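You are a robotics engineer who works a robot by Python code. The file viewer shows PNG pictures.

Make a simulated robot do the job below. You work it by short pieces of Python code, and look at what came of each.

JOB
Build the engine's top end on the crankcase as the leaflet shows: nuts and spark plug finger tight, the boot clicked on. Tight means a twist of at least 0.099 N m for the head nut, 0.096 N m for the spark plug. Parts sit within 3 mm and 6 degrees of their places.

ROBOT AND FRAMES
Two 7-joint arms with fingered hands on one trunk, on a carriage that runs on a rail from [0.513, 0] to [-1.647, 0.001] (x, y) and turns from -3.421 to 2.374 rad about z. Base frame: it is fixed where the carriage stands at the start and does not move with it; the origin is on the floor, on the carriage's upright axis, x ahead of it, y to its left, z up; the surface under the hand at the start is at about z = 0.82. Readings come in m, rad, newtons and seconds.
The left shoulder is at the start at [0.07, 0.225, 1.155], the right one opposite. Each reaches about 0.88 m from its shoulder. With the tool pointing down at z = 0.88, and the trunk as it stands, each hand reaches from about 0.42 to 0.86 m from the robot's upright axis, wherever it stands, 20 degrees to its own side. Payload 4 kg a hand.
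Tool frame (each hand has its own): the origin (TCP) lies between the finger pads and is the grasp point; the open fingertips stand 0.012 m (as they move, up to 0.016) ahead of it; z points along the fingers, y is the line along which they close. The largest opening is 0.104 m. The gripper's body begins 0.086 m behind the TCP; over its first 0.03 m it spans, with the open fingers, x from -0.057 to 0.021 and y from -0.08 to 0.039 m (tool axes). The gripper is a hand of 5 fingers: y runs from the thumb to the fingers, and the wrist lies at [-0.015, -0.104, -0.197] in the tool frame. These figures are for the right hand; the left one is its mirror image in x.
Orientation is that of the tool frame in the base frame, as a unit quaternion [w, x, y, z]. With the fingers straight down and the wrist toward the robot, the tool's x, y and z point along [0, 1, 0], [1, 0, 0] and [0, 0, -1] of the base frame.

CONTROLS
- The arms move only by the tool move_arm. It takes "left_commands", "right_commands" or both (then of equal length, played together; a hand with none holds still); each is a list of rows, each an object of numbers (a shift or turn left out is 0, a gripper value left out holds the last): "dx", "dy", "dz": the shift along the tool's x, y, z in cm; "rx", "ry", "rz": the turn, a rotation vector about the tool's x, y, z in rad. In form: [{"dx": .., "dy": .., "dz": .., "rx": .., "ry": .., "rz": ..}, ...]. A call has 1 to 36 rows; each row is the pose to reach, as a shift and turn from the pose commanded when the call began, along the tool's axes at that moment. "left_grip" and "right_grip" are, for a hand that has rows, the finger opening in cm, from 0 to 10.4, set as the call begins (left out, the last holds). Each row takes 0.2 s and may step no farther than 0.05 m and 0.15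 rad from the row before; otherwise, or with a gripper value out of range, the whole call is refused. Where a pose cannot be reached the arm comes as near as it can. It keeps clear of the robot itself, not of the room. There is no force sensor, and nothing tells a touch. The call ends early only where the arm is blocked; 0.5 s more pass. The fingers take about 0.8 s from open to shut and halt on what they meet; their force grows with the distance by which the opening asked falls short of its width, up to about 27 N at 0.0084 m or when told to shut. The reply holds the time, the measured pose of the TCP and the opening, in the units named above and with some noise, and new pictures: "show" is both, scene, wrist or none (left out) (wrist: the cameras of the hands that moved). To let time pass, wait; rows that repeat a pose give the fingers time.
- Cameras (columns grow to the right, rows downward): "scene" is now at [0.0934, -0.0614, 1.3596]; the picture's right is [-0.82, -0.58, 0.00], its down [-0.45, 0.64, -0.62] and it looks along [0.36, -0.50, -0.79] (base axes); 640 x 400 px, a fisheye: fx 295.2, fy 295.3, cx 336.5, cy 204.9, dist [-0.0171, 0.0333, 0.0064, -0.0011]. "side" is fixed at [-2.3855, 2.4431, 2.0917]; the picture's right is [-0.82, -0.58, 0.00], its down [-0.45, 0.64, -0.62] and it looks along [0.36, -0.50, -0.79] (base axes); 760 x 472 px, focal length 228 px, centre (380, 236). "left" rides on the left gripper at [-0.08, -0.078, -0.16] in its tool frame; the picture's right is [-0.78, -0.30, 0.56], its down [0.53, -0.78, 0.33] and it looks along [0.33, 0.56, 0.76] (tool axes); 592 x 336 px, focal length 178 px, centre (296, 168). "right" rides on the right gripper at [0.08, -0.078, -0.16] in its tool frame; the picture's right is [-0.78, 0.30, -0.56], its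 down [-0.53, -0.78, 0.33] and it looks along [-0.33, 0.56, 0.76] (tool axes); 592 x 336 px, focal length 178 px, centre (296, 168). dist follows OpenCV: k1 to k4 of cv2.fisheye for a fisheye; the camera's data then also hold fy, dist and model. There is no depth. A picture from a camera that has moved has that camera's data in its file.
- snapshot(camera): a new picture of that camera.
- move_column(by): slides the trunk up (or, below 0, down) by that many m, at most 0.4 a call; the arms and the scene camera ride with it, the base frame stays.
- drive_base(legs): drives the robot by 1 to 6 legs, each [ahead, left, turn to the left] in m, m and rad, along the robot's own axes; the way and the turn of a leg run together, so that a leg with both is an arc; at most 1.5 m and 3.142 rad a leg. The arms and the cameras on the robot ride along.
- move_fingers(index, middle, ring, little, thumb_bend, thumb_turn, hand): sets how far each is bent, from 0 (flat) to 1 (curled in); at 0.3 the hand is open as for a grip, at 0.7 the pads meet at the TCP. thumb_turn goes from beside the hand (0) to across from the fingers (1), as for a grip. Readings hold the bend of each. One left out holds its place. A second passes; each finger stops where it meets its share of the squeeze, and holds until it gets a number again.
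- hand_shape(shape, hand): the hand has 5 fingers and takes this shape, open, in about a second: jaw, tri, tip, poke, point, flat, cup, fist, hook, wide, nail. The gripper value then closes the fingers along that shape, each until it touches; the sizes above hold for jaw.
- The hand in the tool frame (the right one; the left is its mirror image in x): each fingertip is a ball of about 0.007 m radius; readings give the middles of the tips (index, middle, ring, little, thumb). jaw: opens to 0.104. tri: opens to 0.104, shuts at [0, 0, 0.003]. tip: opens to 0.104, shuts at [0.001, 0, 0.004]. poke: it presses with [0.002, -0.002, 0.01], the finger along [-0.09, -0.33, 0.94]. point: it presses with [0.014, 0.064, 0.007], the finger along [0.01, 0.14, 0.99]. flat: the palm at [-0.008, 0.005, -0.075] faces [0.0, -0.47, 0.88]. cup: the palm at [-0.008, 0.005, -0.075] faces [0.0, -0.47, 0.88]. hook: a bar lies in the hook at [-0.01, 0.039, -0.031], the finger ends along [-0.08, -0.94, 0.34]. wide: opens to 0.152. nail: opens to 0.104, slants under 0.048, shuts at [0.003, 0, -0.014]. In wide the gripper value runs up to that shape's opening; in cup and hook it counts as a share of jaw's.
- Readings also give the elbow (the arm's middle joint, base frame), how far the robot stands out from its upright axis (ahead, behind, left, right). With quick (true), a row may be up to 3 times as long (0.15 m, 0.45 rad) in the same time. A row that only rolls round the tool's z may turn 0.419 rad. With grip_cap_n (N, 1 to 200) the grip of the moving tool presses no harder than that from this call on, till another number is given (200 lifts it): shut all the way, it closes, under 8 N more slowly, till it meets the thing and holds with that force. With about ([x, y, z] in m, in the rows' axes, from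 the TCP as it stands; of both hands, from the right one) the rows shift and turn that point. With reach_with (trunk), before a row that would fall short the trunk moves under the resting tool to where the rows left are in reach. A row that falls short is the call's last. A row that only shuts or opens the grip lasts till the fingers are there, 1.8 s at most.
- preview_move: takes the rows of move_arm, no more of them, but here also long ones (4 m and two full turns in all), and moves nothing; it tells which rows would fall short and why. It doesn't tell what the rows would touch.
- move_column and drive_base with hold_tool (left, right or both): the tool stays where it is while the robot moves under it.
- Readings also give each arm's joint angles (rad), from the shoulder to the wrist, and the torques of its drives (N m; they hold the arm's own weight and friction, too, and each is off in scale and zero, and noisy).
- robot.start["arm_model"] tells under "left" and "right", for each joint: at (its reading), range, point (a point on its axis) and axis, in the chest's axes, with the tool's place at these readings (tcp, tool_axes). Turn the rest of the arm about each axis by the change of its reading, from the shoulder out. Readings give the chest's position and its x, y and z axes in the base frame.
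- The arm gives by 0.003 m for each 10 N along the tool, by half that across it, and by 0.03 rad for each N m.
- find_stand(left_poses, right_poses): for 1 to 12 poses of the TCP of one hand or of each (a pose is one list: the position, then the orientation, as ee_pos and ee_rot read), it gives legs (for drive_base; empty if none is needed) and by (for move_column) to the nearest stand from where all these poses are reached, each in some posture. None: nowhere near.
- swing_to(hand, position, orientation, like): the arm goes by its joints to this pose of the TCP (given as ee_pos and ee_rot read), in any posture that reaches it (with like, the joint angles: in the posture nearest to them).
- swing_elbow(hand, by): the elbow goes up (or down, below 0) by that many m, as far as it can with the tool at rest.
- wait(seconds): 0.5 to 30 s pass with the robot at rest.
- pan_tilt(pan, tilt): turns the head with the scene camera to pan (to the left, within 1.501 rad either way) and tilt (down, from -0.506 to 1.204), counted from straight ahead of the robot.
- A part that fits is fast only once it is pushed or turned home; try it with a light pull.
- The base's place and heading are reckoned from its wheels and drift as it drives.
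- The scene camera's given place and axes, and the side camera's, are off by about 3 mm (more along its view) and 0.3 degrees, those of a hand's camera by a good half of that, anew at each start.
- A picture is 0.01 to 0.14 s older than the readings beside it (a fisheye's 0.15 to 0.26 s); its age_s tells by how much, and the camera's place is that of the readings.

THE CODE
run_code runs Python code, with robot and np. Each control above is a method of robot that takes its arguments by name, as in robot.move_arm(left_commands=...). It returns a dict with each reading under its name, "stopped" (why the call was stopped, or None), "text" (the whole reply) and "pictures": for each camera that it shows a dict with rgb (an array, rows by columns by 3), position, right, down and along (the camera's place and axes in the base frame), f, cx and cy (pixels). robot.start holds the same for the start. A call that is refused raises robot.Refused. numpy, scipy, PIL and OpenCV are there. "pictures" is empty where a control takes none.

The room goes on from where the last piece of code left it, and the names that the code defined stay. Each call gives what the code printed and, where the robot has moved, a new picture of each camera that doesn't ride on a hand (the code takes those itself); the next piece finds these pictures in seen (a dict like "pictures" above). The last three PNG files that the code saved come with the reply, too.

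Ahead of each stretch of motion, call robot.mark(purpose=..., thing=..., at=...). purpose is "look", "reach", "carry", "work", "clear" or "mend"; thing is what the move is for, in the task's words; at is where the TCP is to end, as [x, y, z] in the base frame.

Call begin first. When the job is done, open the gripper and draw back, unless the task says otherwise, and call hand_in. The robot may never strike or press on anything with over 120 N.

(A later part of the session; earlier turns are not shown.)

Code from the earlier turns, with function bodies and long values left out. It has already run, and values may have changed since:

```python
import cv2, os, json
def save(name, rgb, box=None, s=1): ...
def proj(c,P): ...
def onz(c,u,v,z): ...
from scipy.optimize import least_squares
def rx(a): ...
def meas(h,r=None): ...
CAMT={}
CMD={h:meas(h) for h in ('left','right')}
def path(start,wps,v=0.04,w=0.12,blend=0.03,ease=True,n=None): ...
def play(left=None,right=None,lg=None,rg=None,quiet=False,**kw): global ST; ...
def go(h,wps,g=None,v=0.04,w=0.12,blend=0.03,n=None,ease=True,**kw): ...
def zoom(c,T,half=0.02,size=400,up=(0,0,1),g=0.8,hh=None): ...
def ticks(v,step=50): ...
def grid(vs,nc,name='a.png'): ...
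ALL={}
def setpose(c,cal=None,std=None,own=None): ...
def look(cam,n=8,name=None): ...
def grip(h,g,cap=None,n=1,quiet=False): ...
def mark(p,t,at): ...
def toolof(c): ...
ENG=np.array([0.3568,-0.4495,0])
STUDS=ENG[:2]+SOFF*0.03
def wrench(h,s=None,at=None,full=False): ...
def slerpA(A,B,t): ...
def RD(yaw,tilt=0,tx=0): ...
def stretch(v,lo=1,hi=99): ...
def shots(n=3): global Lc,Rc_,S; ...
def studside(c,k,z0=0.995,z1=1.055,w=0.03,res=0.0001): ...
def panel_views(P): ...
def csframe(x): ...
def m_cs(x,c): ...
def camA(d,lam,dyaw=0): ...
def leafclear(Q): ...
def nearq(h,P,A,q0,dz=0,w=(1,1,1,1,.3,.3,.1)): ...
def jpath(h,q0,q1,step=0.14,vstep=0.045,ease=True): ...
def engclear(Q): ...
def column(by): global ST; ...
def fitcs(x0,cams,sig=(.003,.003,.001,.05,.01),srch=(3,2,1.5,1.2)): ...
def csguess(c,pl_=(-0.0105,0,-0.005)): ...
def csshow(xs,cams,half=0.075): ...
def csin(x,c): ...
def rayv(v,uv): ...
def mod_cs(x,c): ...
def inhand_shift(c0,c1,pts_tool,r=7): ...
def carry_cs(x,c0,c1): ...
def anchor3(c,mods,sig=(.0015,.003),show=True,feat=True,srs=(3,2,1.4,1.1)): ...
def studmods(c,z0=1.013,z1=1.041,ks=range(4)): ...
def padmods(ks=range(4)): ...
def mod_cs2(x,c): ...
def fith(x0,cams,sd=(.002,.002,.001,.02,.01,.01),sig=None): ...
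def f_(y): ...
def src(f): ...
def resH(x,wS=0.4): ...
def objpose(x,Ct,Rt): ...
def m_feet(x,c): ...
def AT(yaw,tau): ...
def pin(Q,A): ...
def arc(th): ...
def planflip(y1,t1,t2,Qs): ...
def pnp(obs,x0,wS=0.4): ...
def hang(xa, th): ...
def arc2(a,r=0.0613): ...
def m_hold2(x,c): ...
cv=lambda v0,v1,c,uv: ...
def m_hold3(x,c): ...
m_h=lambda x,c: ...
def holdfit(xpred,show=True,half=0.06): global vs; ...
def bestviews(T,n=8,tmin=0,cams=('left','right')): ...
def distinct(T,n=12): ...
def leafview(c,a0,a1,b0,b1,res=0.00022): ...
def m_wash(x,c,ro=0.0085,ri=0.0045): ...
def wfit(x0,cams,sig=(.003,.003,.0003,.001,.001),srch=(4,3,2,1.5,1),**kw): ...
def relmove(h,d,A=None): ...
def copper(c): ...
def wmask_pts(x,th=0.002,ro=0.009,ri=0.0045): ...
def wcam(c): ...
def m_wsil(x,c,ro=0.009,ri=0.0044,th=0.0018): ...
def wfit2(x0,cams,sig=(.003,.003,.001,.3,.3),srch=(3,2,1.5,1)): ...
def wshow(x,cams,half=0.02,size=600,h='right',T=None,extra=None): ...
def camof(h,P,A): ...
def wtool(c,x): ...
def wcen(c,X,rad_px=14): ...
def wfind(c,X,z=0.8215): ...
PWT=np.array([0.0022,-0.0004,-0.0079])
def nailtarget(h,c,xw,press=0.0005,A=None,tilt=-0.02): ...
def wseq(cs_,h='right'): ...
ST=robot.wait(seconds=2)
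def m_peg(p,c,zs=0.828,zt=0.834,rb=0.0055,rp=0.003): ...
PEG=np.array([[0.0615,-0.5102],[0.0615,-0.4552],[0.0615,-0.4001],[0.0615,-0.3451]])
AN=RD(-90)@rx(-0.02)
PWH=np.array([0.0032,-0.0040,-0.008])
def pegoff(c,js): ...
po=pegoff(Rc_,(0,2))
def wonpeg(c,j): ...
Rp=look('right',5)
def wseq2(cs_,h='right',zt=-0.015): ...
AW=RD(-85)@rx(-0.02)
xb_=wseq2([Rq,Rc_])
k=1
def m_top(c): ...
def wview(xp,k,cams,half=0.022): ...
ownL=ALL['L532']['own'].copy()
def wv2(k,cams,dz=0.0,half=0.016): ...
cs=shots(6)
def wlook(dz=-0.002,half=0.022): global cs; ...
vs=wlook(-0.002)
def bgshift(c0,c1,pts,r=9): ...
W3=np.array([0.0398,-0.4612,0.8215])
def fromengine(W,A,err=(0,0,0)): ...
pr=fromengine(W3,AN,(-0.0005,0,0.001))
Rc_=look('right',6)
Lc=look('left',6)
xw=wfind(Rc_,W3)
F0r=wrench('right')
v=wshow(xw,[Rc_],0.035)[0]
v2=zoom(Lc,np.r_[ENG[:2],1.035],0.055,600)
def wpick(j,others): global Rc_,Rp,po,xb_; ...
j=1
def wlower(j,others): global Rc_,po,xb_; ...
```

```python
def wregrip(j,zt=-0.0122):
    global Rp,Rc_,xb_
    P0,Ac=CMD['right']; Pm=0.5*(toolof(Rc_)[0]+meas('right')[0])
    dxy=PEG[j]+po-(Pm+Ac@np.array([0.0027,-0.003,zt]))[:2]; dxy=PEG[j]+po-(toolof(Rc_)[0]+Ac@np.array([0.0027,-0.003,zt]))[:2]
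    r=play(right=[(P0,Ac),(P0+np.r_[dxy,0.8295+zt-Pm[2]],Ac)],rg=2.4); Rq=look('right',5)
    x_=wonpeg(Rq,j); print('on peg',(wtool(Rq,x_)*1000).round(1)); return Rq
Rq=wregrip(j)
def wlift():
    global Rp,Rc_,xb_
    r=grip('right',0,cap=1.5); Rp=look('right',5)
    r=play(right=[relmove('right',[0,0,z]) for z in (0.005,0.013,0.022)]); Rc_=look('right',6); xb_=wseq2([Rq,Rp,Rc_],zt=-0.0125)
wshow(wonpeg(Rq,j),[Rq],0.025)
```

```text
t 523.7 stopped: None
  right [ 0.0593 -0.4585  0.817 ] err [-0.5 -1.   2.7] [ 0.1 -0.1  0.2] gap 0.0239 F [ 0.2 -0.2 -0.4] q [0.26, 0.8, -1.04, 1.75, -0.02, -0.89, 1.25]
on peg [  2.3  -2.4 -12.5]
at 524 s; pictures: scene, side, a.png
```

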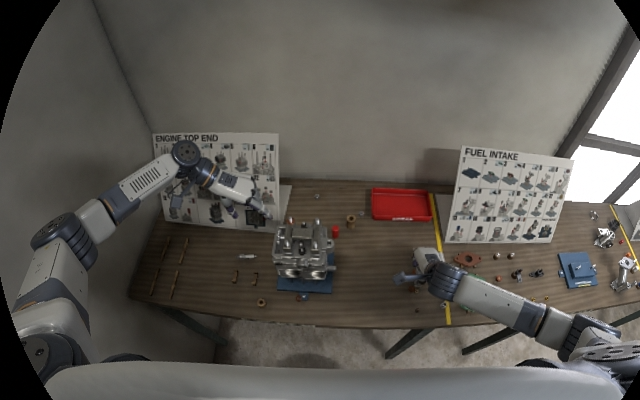

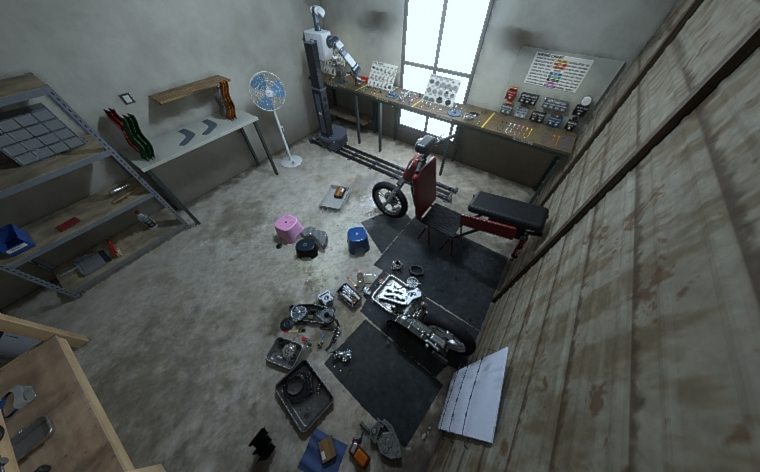

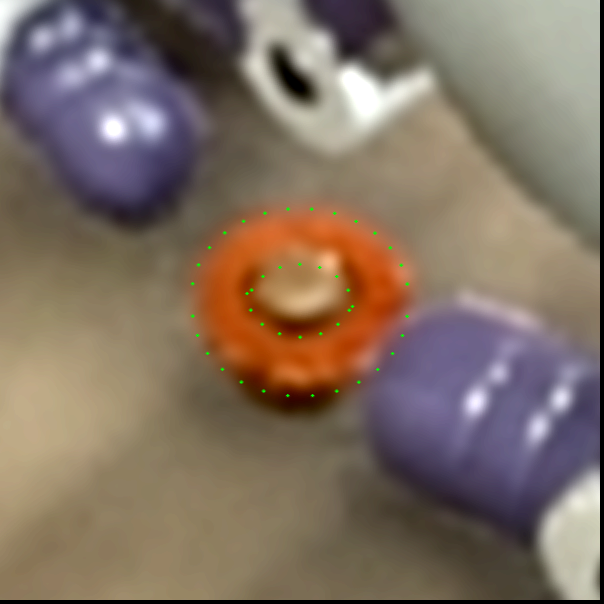

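```python
def wcarry1():
    global Rp,Rc_,xb_
    r=grip('right',0,cap=1.5); Rp=look('right',5); P0,Ac=CMD['right']
    pr=[(P0+[0,0,0.005],Ac),(P0+[0,0,0.014],Ac)]; pr+=path(pr[-1],[(P0+[0.03,-0.003,0.06],Ac),(np.array([0.24,-0.475,1.03]),AW)],0.035,0.12,0.02)
    mark('carry','washer',np.r_[STUDS[k],1.03]); r=play(right=pr); Rc_=look('right',6); xb_=wseq2([Rp,Rc_],zt=-0.0125)
k=3; wcarry1()
```

```text
t 525.0 stopped: None
  right [ 0.0592 -0.4585  0.8171] err [-0.6 -1.   2.8] [ 0.1 -0.1  0.2] gap 0.0125 F [-0.3  1.   1.1] q [0.26, 0.8, -1.04, 1.75, -0.02, -0.89, 1.25]
   tips [[0.0026, 0.0106, -0.0128], [-0.0085, -0.004, -0.0489], [-0.0249, -0.0074, -0.058], [-0.0368, -0.0082, -0.0634], [0.0024, -0.0167, -0.0145]]
t 527.9 stopped: None
  right [ 0.238  -0.4756  1.0305] err [-2.  -0.6  0.5] [ 0.1 -0.3  0.2] gap 0.0104 F [ 0.3 -0.5 -0.5] q [0.63, 0.45, -1.06, 2.09, 0.2, -1.64, 1.08]
R568 525.0 [  3.7  -2.2 -12.5] [-0.06 -0.  ] tips [ 0.0026  0.0106 -0.0128] [ 0.0024 -0.0167 -0.0145] gap 0.0125
R569 527.9 [  4.7  -4.1 -12.5] [-0.18 -0.09] tips [ 0.004   0.0102 -0.013 ] [ 0.0015 -0.0163 -0.0149] gap 0.0104
at 528 s; pictures: scene, side, a.png
```

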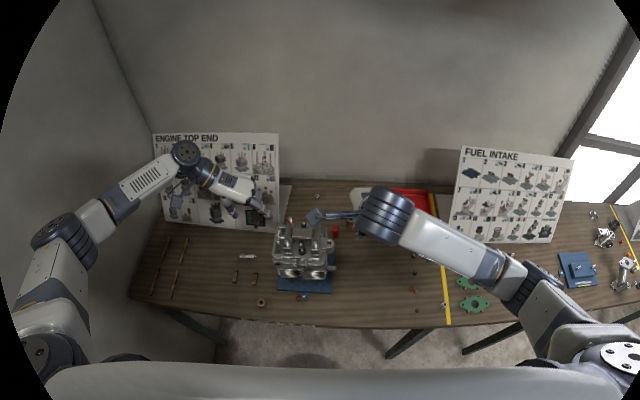

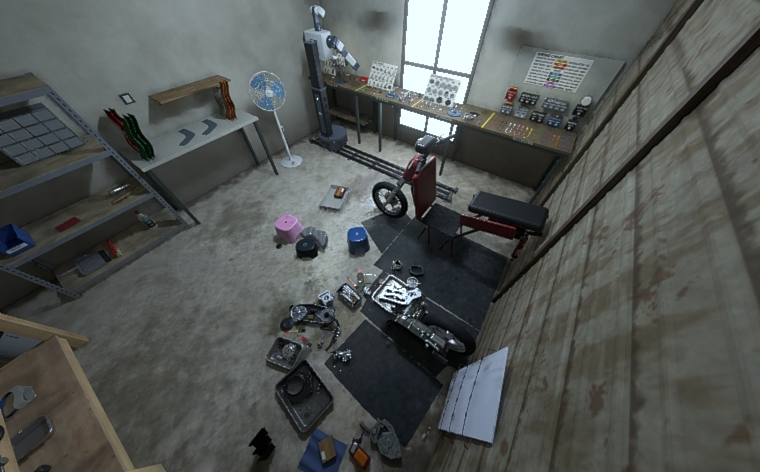

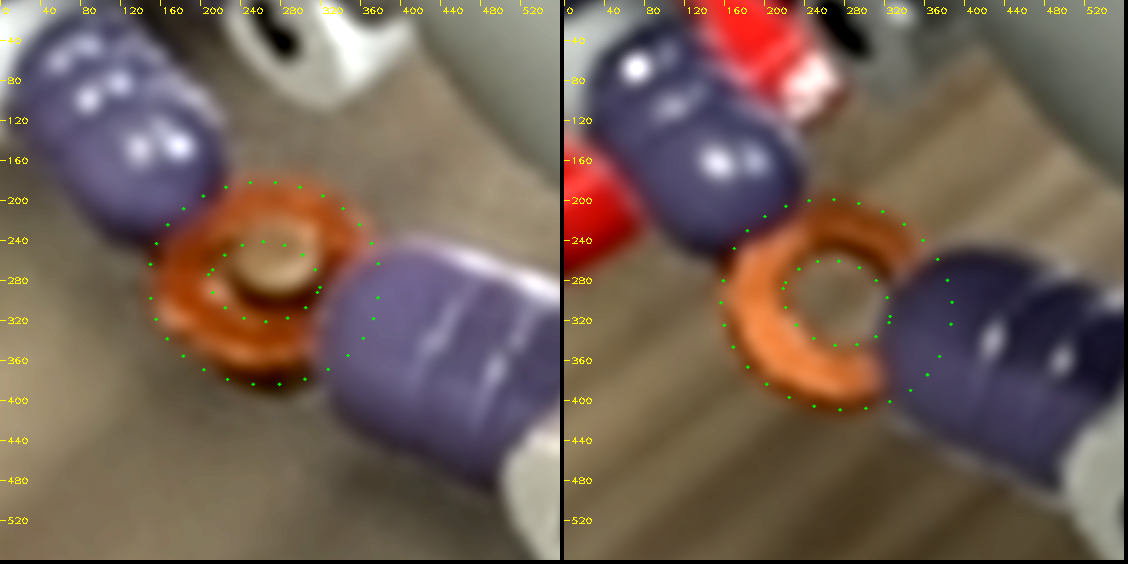

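```python
Lc=look('left',16); Lc['own']=ownL.copy(); setpose(Lc)
P_,A_=toolof(Rc_); X=P_+A_@np.array([0.003,-0.003,-0.012])
v=stretch(zoom(Lc,X,0.025,800),0.5,99.7); ticks(v,50)
c=ALL['L532']; P2,A2=toolof(ALL['R533']); v2=stretch(zoom(c,P2+A2@np.array([0.003,-0.003,-0.012]),0.025,800),0.5,99.7); ticks(v2,50)
grid([v,v2],2,'a.png')
```

```text
at 528 s; pictures: a.png
```

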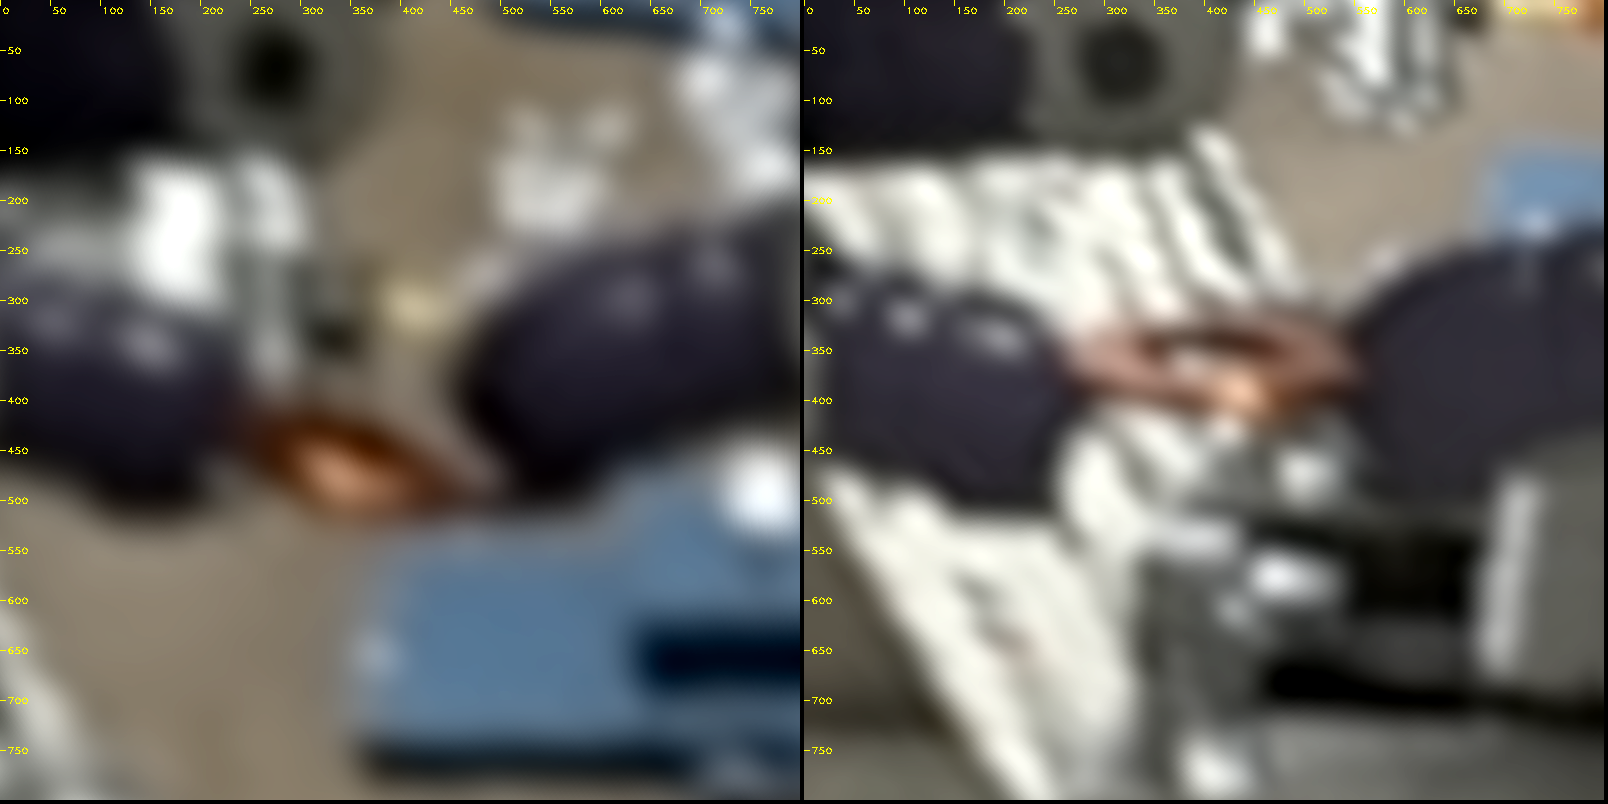

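```python
j=1; pw=np.array([0.0032,-0.003,-0.0095]); tgt=np.r_[PEG[j],0.8395]-AN@pw-np.array([0.0,-0.001,0.0025])
mark('mend','washer',tgt)
pr=path(CMD['right'],[(tgt+[0.035,-0.002,0.025],AN),(tgt,AN)],0.04,0.12,0.015); print(len(pr))
r=play(right=pr,grip_cap_n=1); Rq=Rc_; Rc_=look('right',6); xb_=wseq2([Rq,Rc_],zt=-0.0095)
po=pegoff(Rc_,(0,2)); print('washer-peg',((xb_[:2]-PEG[j]-po)*1000).round(1),xb_[2])
```

```text
8
t 530.0 stopped: None
  right [ 0.059  -0.459   0.8287] err [ 0.7 -1.6  1.1] [ 0.  -0.1  0.3] gap 0.0107 F [-0.1 -0.4 -0.7] q [0.28, 0.83, -1.06, 1.79, -0.0, -0.92, 1.26]
R569 527.9 [ 3.3 -2.6 -9.5] [-0.21 -0.04] tips [ 0.004   0.0102 -0.013 ] [ 0.0015 -0.0163 -0.0149] gap 0.0104
R571 530.0 [ 3.1 -2.5 -9.5] [-0.51 -0.08] tips [ 0.003   0.0101 -0.0143] [ 0.0015 -0.0163 -0.0149] gap 0.0107
  peg offsets [[-1.1, -0.7], [-1.6, -0.0]]
washer-peg [ 0.3 -0.3] 0.8395012405827303
at 530 s; pictures: scene, side, a.png
```

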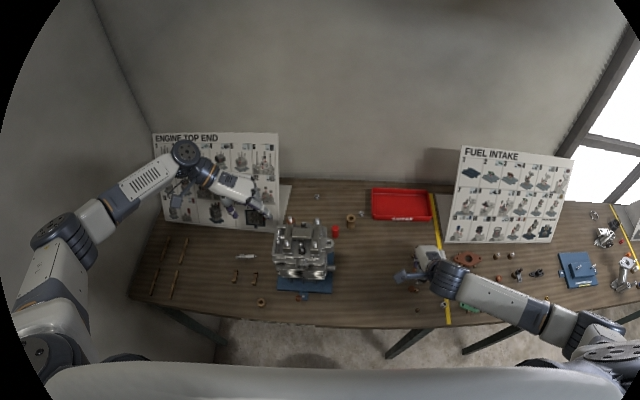

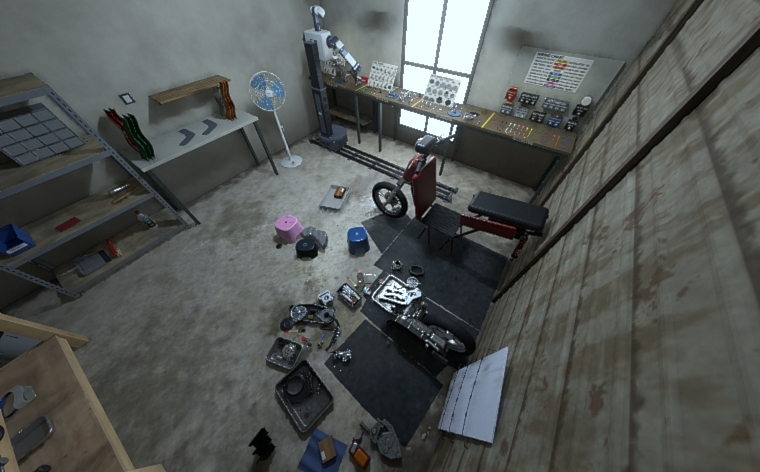

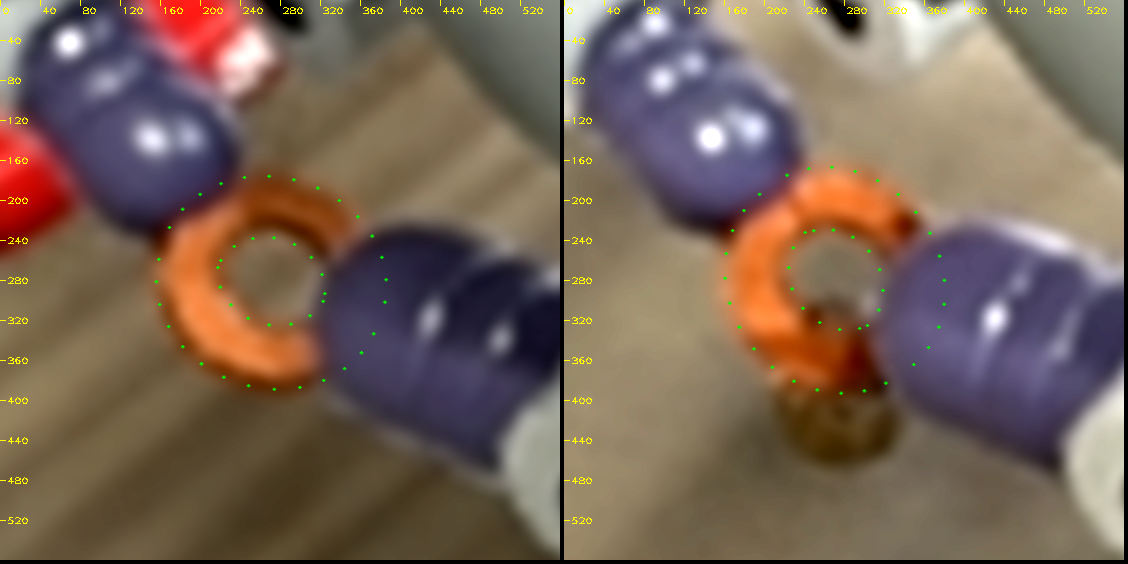

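```python
d=-(xb_[:2]-PEG[j]-po); r=go('right',[relmove('right',np.r_[d,-0.0098])],n=2); Rc_=look('right',5); po=pegoff(Rc_,(0,2))
AN2=RD(-90)@rx(-0.05); AW=RD(-85)@rx(-0.05)
def wregrip2(j,zc=0.8128):
    P0,Ac=CMD['right']; P_,A_=toolof(Rc_); An=Ac@rx(-0.03)
    dxy=PEG[j]+po-(P_+An@np.array([0.0026,-0.003,-0.015]))[:2]
    r=play(right=[(P0,Ac),(np.r_[P0[:2]+dxy,zc],An)],rg=2.4); Rq=look('right',5)
    x_=wonpeg(Rq,j); print('on peg',(wtool(Rq,x_)*1000).round(1)); wshow(x_,[Rq],0.025); return Rq
Rq=wregrip2(j)
```

```text
t 530.9 stopped: None
  right [ 0.0592 -0.4587  0.8197] err [ 1.2 -1.6  1.9] [ 0.  -0.2  0.3] gap 0.0113 F [-0.9 -0.5 -3.3] q [0.27, 0.82, -1.06, 1.76, -0.02, -0.89, 1.27]
  peg offsets [[0.4, -0.0], [0.3, 0.1]]
t 532.3 stopped: None
  right [ 0.0592 -0.4602  0.8142] err [ 0.2 -1.   1.4] [ 0.2 -0.1  0.3] gap 0.024 F [-0.1  0.4  0.5] q [0.25, 0.8, -1.05, 1.74, -0.07, -0.87, 1.29]
on peg [  3.4  -3.8 -15.6]
at 532 s; pictures: scene, side, a.png
```

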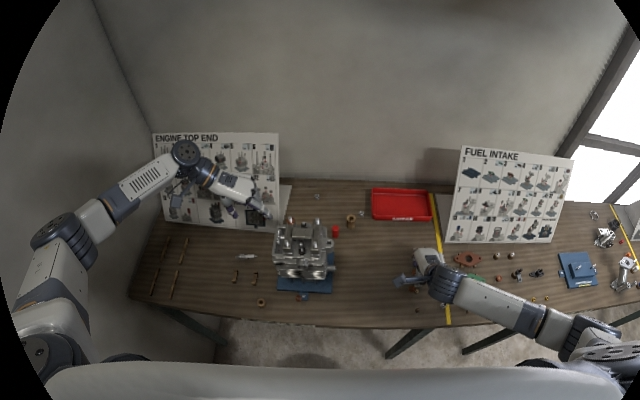

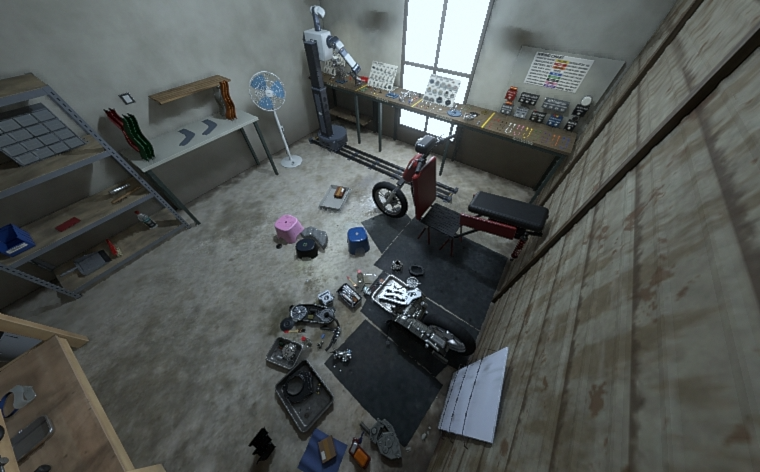

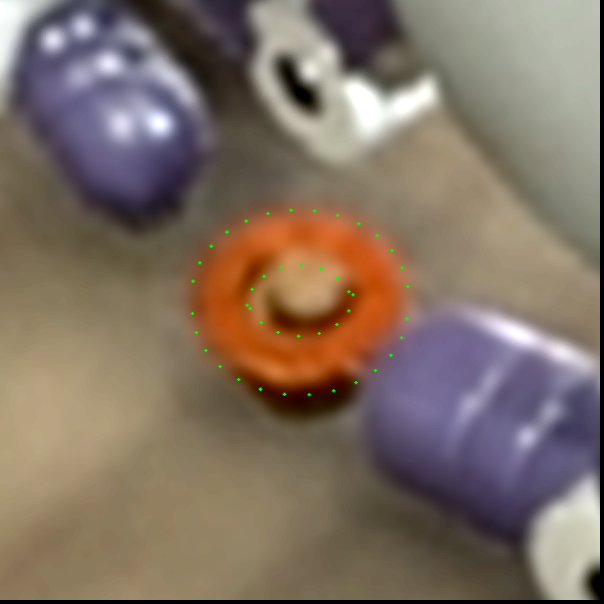

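```python
def relpose(c0,c1,box=(-0.02,0.26,-0.66,-0.31),z=0.82,step=0.02,half=0.009):
    """true tool pose of c1, taking c0's as right, from the bench's grain"""
    obs=[]; g=np.arange(-half,half+1e-9,0.0005); g2=np.arange(-half-0.005,half+0.005+1e-9,0.0005)
    im=[np.asarray(c['rgb'],np.float32).mean(2) for c in (c0,c1)]
    for x in np.arange(box[0],box[1],step):
        for y in np.arange(box[2],box[3],step):
            ps=[]
            for c,I,gg in ((c0,im[0],g),(c1,im[1],g2)):
                P=np.stack(np.broadcast_arrays(x+gg[None,:],y+gg[:,None],z),-1); uv=proj(c,P).astype(np.float32)
                if ((P-c['position'])@c['along']).min()<0.03 or uv[...,0].min()<2 or uv[...,0].max()>589 or uv[...,1].min()<2 or uv[...,1].max()>333: break
                a=cv2.remap(I,uv[...,0],uv[...,1],cv2.INTER_CUBIC); ps.append(a-cv2.GaussianBlur(a,(0,0),6))
            if len(ps)<2: continue
            sc=cv2.matchTemplate(ps[1],ps[0],cv2.TM_CCOEFF_NORMED); i,j=np.unravel_index(sc.argmax(),sc.shape)
            if sc.max()<0.8 or not(0<i<sc.shape[0]-1 and 0<j<sc.shape[1]-1): continue
            H=-np.array([[sc[i,j+1]-2*sc[i,j]+sc[i,j-1],(sc[i+1,j+1]+sc[i-1,j-1]-sc[i+1,j-1]-sc[i-1,j+1])/4],[0,sc[i+1,j]-2*sc[i,j]+sc[i-1,j]]]); H[1,0]=H[0,1]
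            ev,V=np.linalg.eigh(H)
            if ev[0]<=1e-4: continue
            d=np.linalg.solve(H,[(sc[i,j+1]-sc[i,j-1])/2,(sc[i+1,j]-sc[i-1,j])/2])
            if np.abs(d).max()>1.5: continue
            X=np.array([x,y,z]); obs.append((X,proj(c1,X+np.r_[(np.array([j,i])-10+d)*0.0005,0]),(V*np.sqrt(ev/(1.02-sc.max()))).T))
    c=dict(c1)
    def f(y):
        setpose(c,own=y); return np.r_[np.concatenate([W@((onz(c,*uv,z)-X)[:2])/0.0005 for X,uv,W in obs]),y/np.array([.003]*3+[.01]*3)*0.2]
    s=least_squares(f,np.zeros(6),x_scale=[.001]*3+[.003]*3,loss='soft_l1',f_scale=0.2); setpose(c,own=s.x)
    p,R=CAMT[c['cam']]; A=np.c_[c['right'],c['down'],c['along']]@R.T; return c['position']-A@p,A,len(obs)
ref=ALL['R527']
for c in (ALL['R527'],ALL['R564'],ALL['R568'],Rq):
    P_,A_,n_=relpose(ref,c); print(c['name'],(P_*1000).round(1),n_,'ee',c['st']['right_ee_pos'],'raw',toolof(c)[0].round(4),A_[2].round(3))
```

```text
R527 [  57.  -459.1  813.6] 151 ee [0.0601, -0.4595, 0.815] raw [ 0.0588 -0.4579  0.8157] [ 0.004  0.019 -1.   ]
R564 [  37.3 -461.1  812.5] 83 ee [0.0393, -0.4602, 0.8136] raw [ 0.0383 -0.4601  0.8136] [ 0.003  0.018 -1.   ]
R568 [  57.6 -458.9  814.8] 135 ee [0.0592, -0.4585, 0.8171] raw [ 0.0587 -0.4563  0.8165] [ 0.007  0.02  -1.   ]
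R573 [  57.6 -460.4  814. ] 123 ee [0.0592, -0.4602, 0.8142] raw [ 0.0597 -0.4596  0.8136] [ 0.006  0.044 -0.999]
at 532 s; pictures: none, as the robot has not moved
```

```python
def wcarry1(mid=(0.24,-0.475,1.03)):
    global Rp,Rc_,xb_,Lc
    r=grip('right',0,cap=1.1); Rp=look('right',5); P0,Ac=CMD['right']
    pr=[(P0+[0,0,0.005],Ac),(P0+[0,0,0.014],Ac)]; pr+=path(pr[-1],[(P0+[0.03,-0.003,0.06],Ac),(np.array(mid),AW)],0.035,0.12,0.02)
    mark('carry','washer',np.r_[STUDS[k],1.03]); r=play(right=pr); Rc_=look('right',6); xb_=wseq2([Rp,Rc_],zt=-0.015)
    Lc=look('left',12); Lc['own']=ownL.copy(); setpose(Lc); P_,A_=toolof(Rc_)
    v=stretch(zoom(Lc,P_+A_@np.array([0.003,-0.003,-0.012]),0.025,600),0.5,99.7); save('b.png',v['rgb'])
wcarry1()
```

```text
t 533.7 stopped: None
  right [ 0.0588 -0.4593  0.8123] err [-0.2 -0.1 -0.5] [0.2 0.  0.3] gap 0.0152 F [ 0.1  0.2 -0.1] q [0.25, 0.8, -1.05, 1.74, -0.08, -0.87, 1.29]
   tips [[0.0035, 0.0093, -0.0141], [-0.0075, -0.0047, -0.0488], [-0.0249, -0.007, -0.0566], [-0.0359, -0.008, -0.0635], [0.0012, -0.0187, -0.0153]]
t 536.4 stopped: None
  right [ 0.2388 -0.4764  1.0332] err [-1.2 -1.4  3.2] [ 0.2 -0.1 -0.1] gap 0.014 F [ 0.3 -0.7 -0.7] q [0.61, 0.45, -1.05, 2.1, 0.16, -1.64, 1.08]
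R574 533.7 [  3.5  -2.1 -15. ] [ 0.11 -0.04] tips [ 0.0035  0.0093 -0.0141] [ 0.0012 -0.0187 -0.0153] gap 0.0152
R575 536.4 [  3.9  -3.1 -15. ] [-0.17 -0.28] tips [ 0.0035  0.0093 -0.0141] [ 0.0012 -0.0187 -0.0153] gap 0.014
at 536 s; pictures: scene, side, a.png, b.png
```

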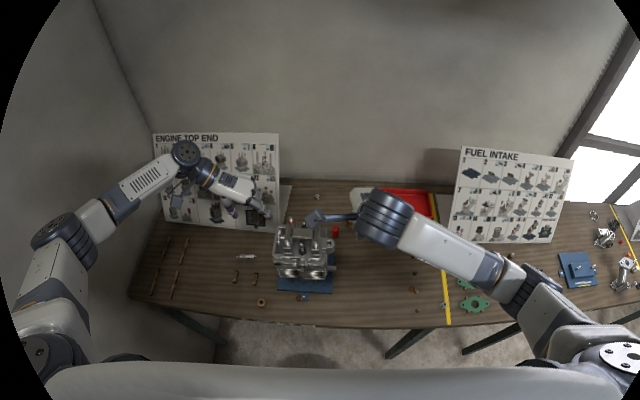

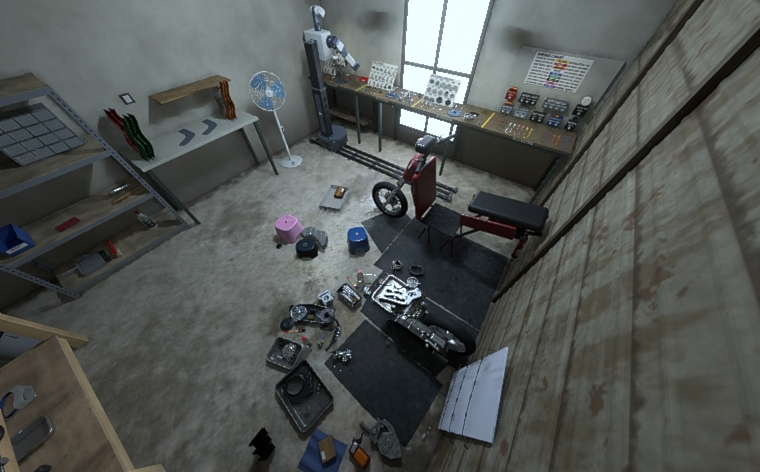

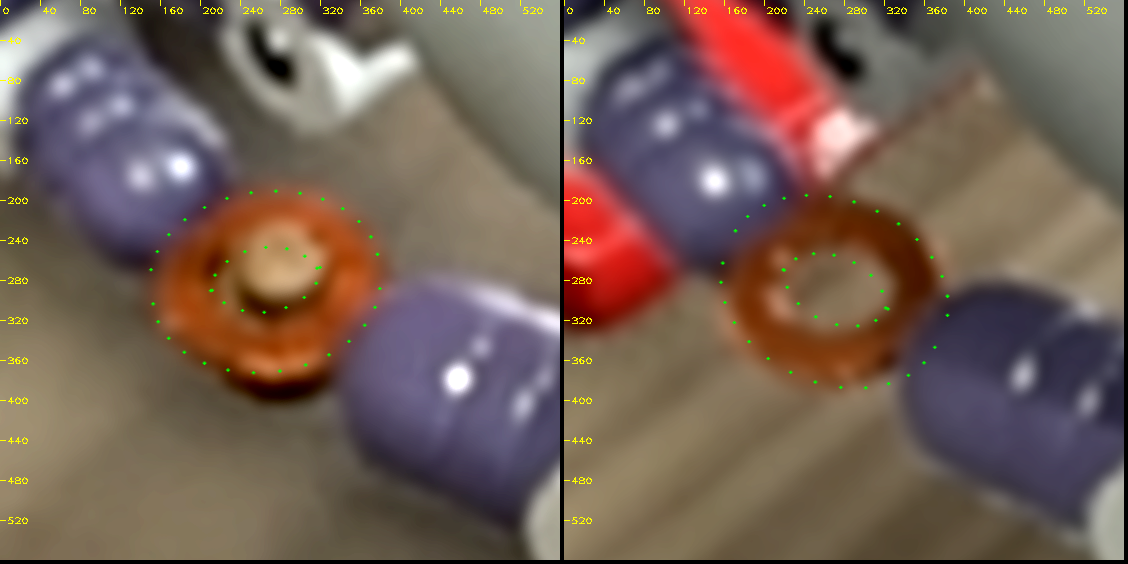

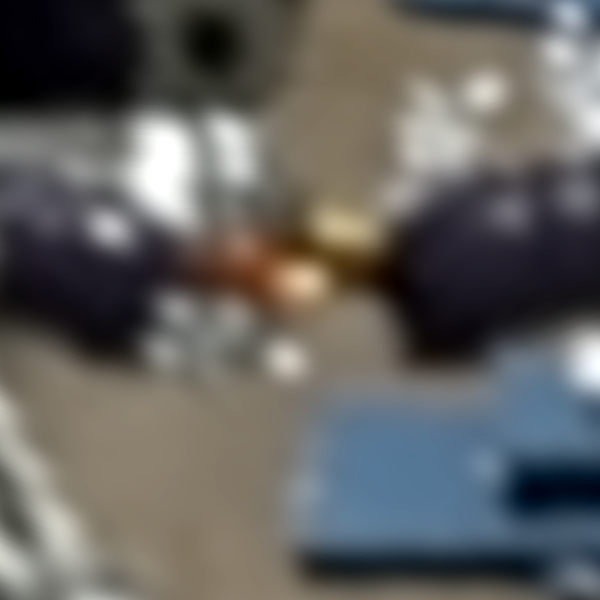

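```python
def whover(k):
    global cs,vs
    tgt=np.r_[STUDS[k]+[-0.0029,-0.0036],1.0335]
    pr=path(CMD['right'],[(tgt+[-0.028,0,0.016],AW),(tgt+[0,0,0.004],AW),(tgt,AW)],0.026,0.12,0.012); print(len(pr))
    r=play(right=pr); return wcheck(k)
def wcheck(k,dz=0.002,half=0.016):
    global cs
    cs=shots(8); Lc['own']=ownL.copy(); setpose(Lc); anchor3(Rc_,m_top(Rc_),show=False); print(ST['right_fingertips'][::4]); return wv2(k,(Rc_,Lc),dz,half)
vs=whover(3)
```

```text
5
t 537.8 stopped: None
  right [ 0.3238 -0.4836  1.0359] err [-0.1 -0.5  2.4] [ 0.2 -0.1 -0.1] gap 0.014 F [ 0.2 -0.4 -0.5] q [0.68, 0.2, -1.13, 1.91, 0.09, -1.69, 1.11]
[[0.0035, 0.0093, -0.0141], [0.0012, -0.0187, -0.0153]]
right right [-0.78  0.62  0.  ] px/mm 25.0
left right [-0.11  0.99  0.  ] px/mm 25.0
at 538 s; pictures: scene, side, a.png
```

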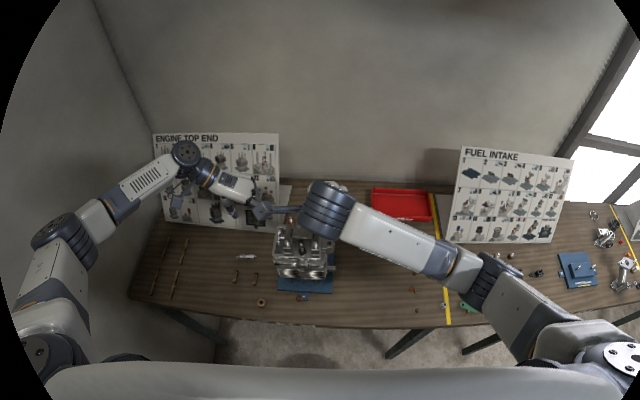

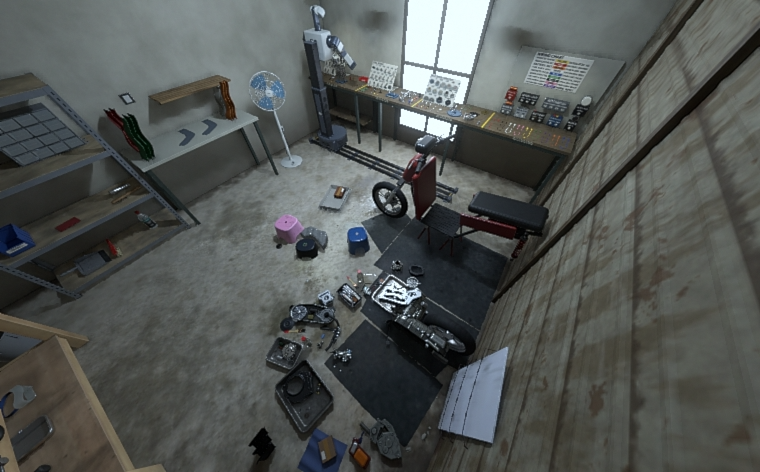

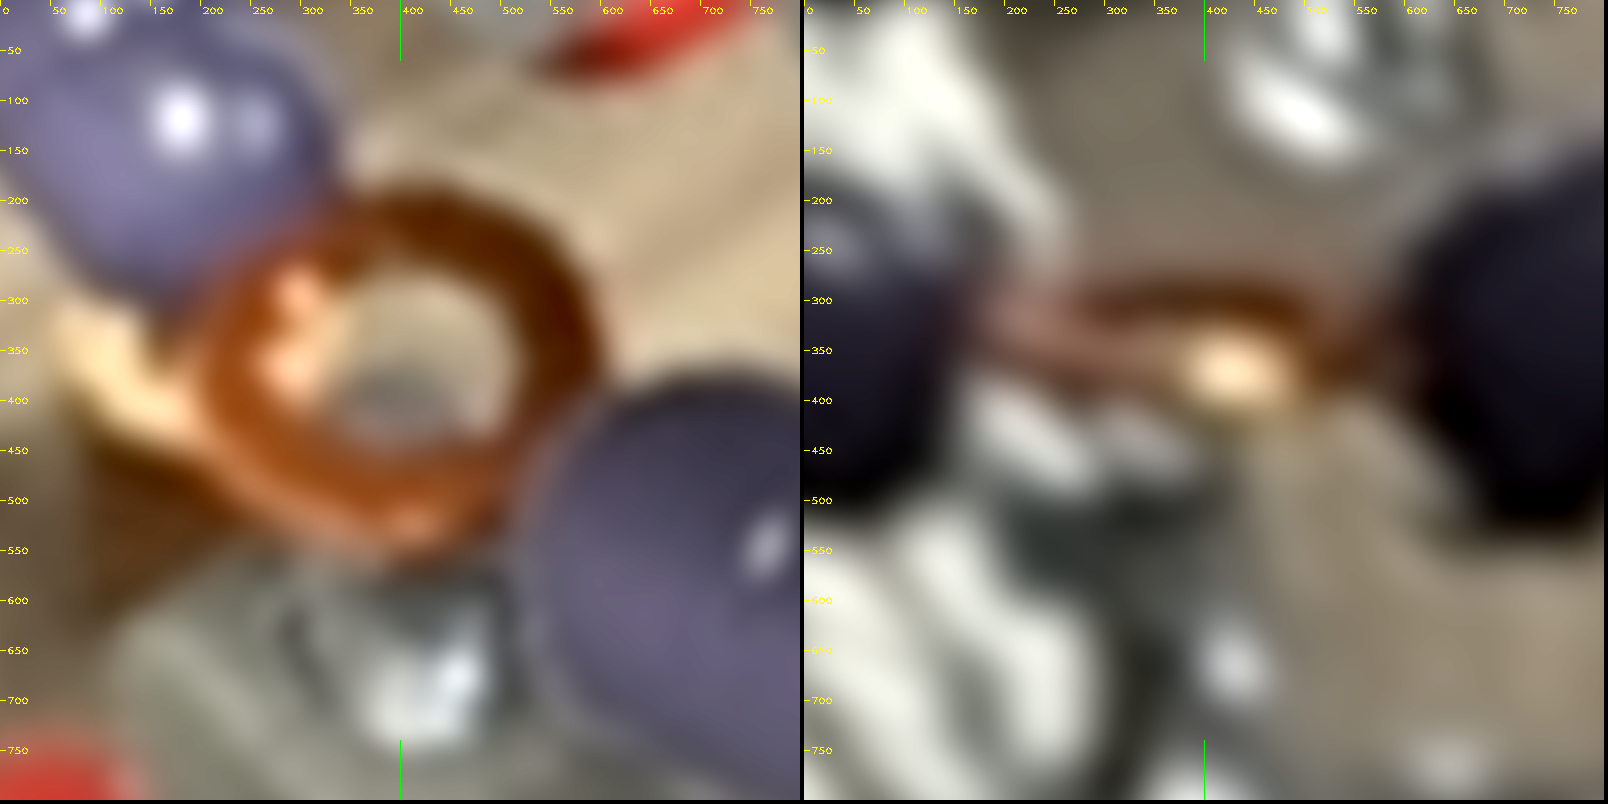

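```python
Lref=ALL['L563']; Lref['own']=ownL.copy(); setpose(Lref)
vs=[]
for c,kk in ((Lref,3),(Lc,3),(Lref,2),(Lref,0)):
    v=stretch(zoom(c,np.r_[STUDS[kk],1.046],0.016,480,hh=0.024),0.5,99.7); ticks(v,30); cv2.line(v['rgb'],(240,0),(240,60),(0,255,0),1); cv2.line(v['rgb'],(240,660),(240,720),(0,255,0),1); vs.append(v)
grid(vs,4,'a.png'); print(Lref['raw'][0],Lc['raw'][0])
```

```text
[ 0.6133 -0.4513  1.1215] [ 0.6133 -0.4513  1.1215]
at 538 s; pictures: a.png
```

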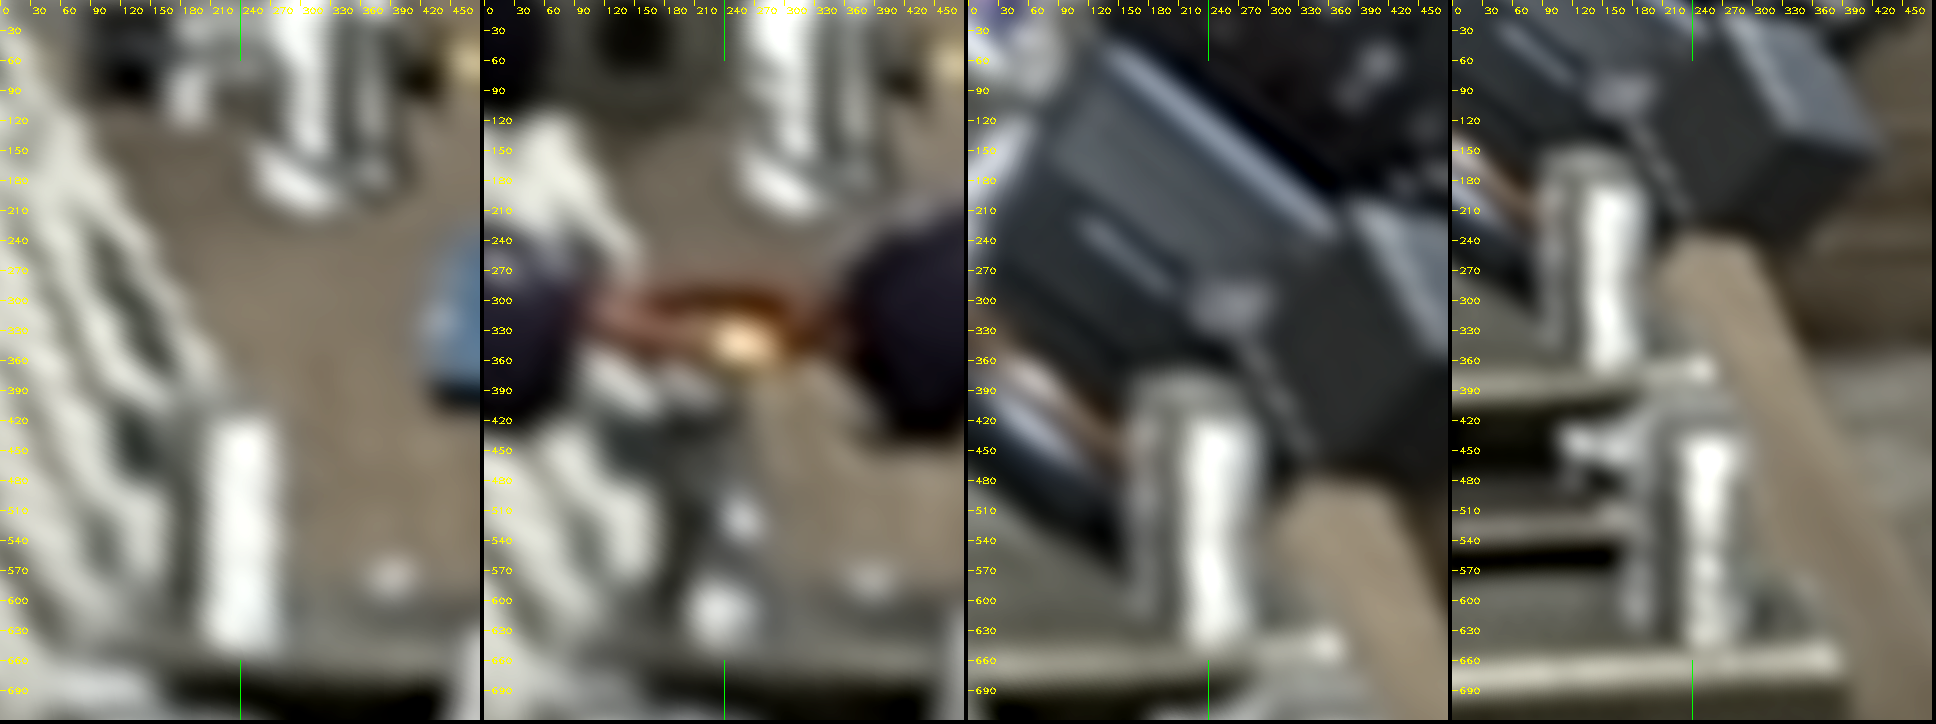

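```python
r=go('right',[relmove('right',[0,-0.0001,-0.003])],n=2); vs=wcheck(3,0.0)
```

```text
t 538.5 stopped: None
  right [ 0.324  -0.4836  1.0326] err [ 0.1 -0.4  2.1] [ 0.2 -0.2 -0.1] gap 0.014 F [ 0.1 -0.9 -1.1] q [0.68, 0.2, -1.13, 1.9, 0.09, -1.68, 1.12]
[[0.0035, 0.0093, -0.0141], [0.0012, -0.0187, -0.0153]]
right right [-0.78  0.62  0.  ] px/mm 25.0
left right [-0.11  0.99  0.  ] px/mm 25.0
at 539 s; pictures: scene, side, a.png
```

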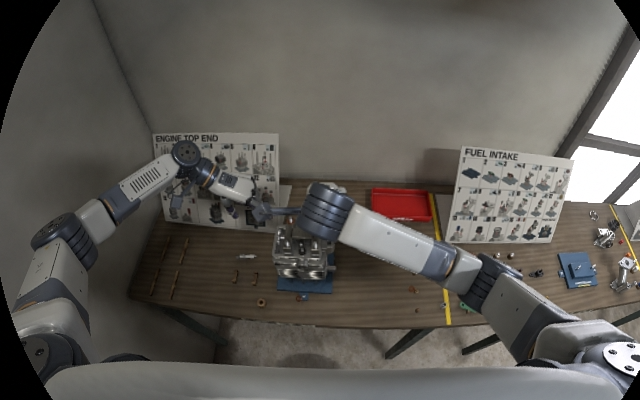

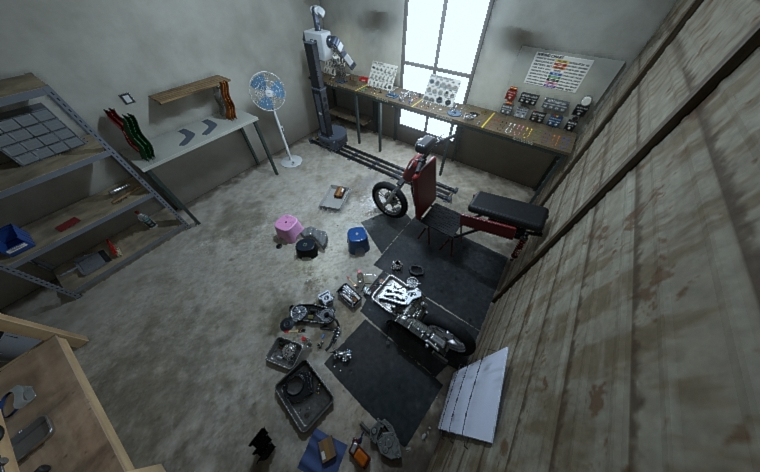

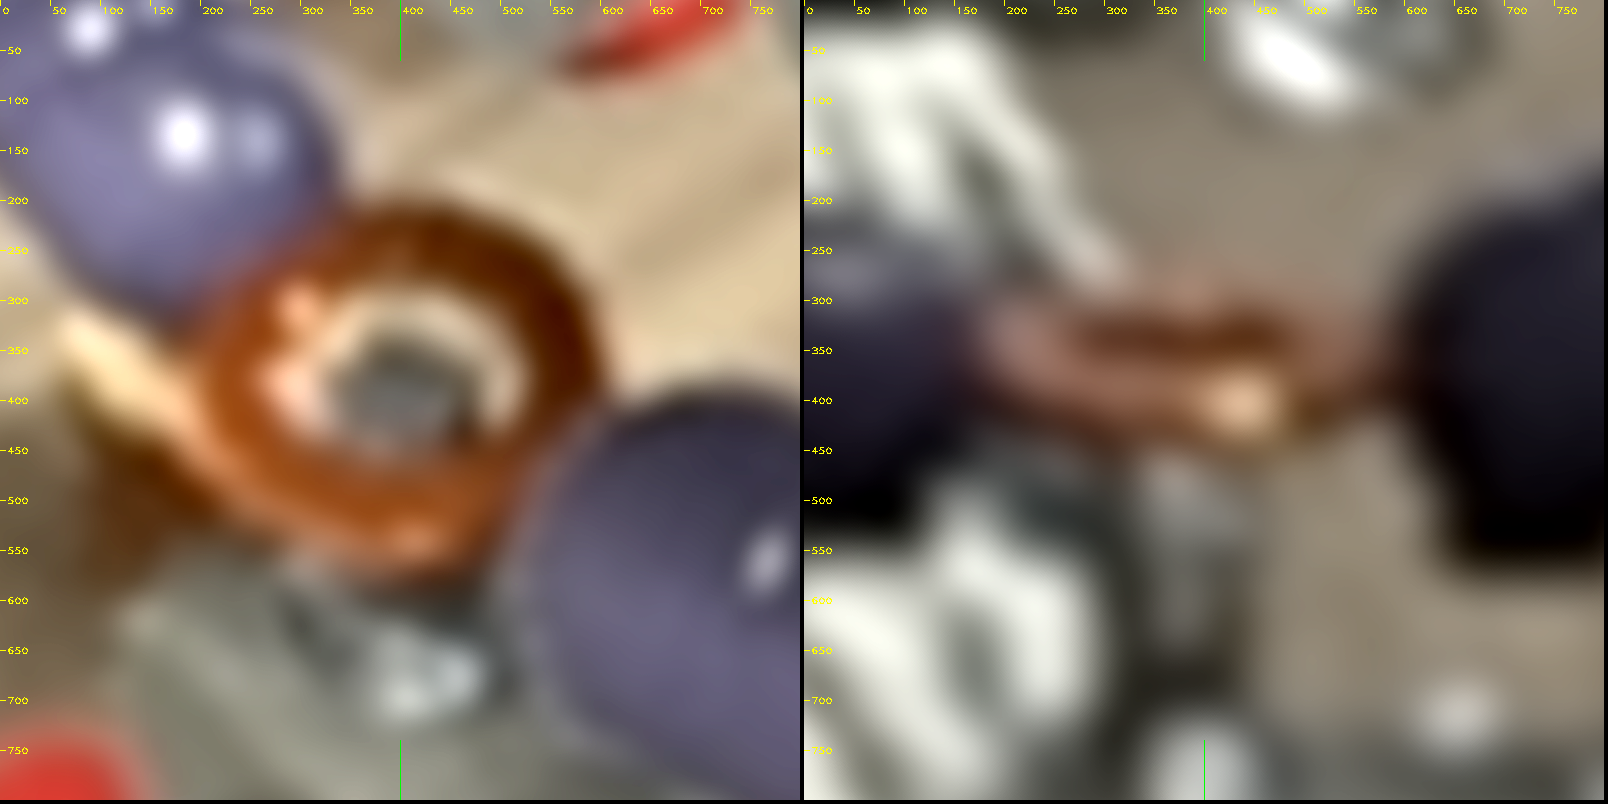

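```python
r=play(right=[relmove('right',[0,-0.0001,-0.0016])],quiet=True)
mark('clear','washer',CMD['right'][0]+[0,0,0.02])
r=grip('right',2.6); vs=wcheck(3,-0.006,0.022)
```

```text
t 540.1 stopped: None
  right [ 0.3231 -0.4842  1.0314] err [-0.8 -0.9  2.5] [ 0.2 -0.2 -0.1] gap 0.0269 F [-0.2  0.1 -0.1] q [0.68, 0.2, -1.13, 1.9, 0.09, -1.68, 1.12]
   tips [[0.0022, 0.0203, -0.0135], [-0.0079, -0.0044, -0.0469], [-0.0248, -0.0067, -0.0553], [-0.037, -0.0079, -0.0623], [0.0021, -0.0218, -0.015]]
[[0.0022, 0.0203, -0.0135], [0.0021, -0.0218, -0.015]]
right right [-0.78  0.62  0.  ] px/mm 18.181818181818183
left right [-0.11  0.99  0.  ] px/mm 18.181818181818183
at 540 s; pictures: scene, side, a.png
```

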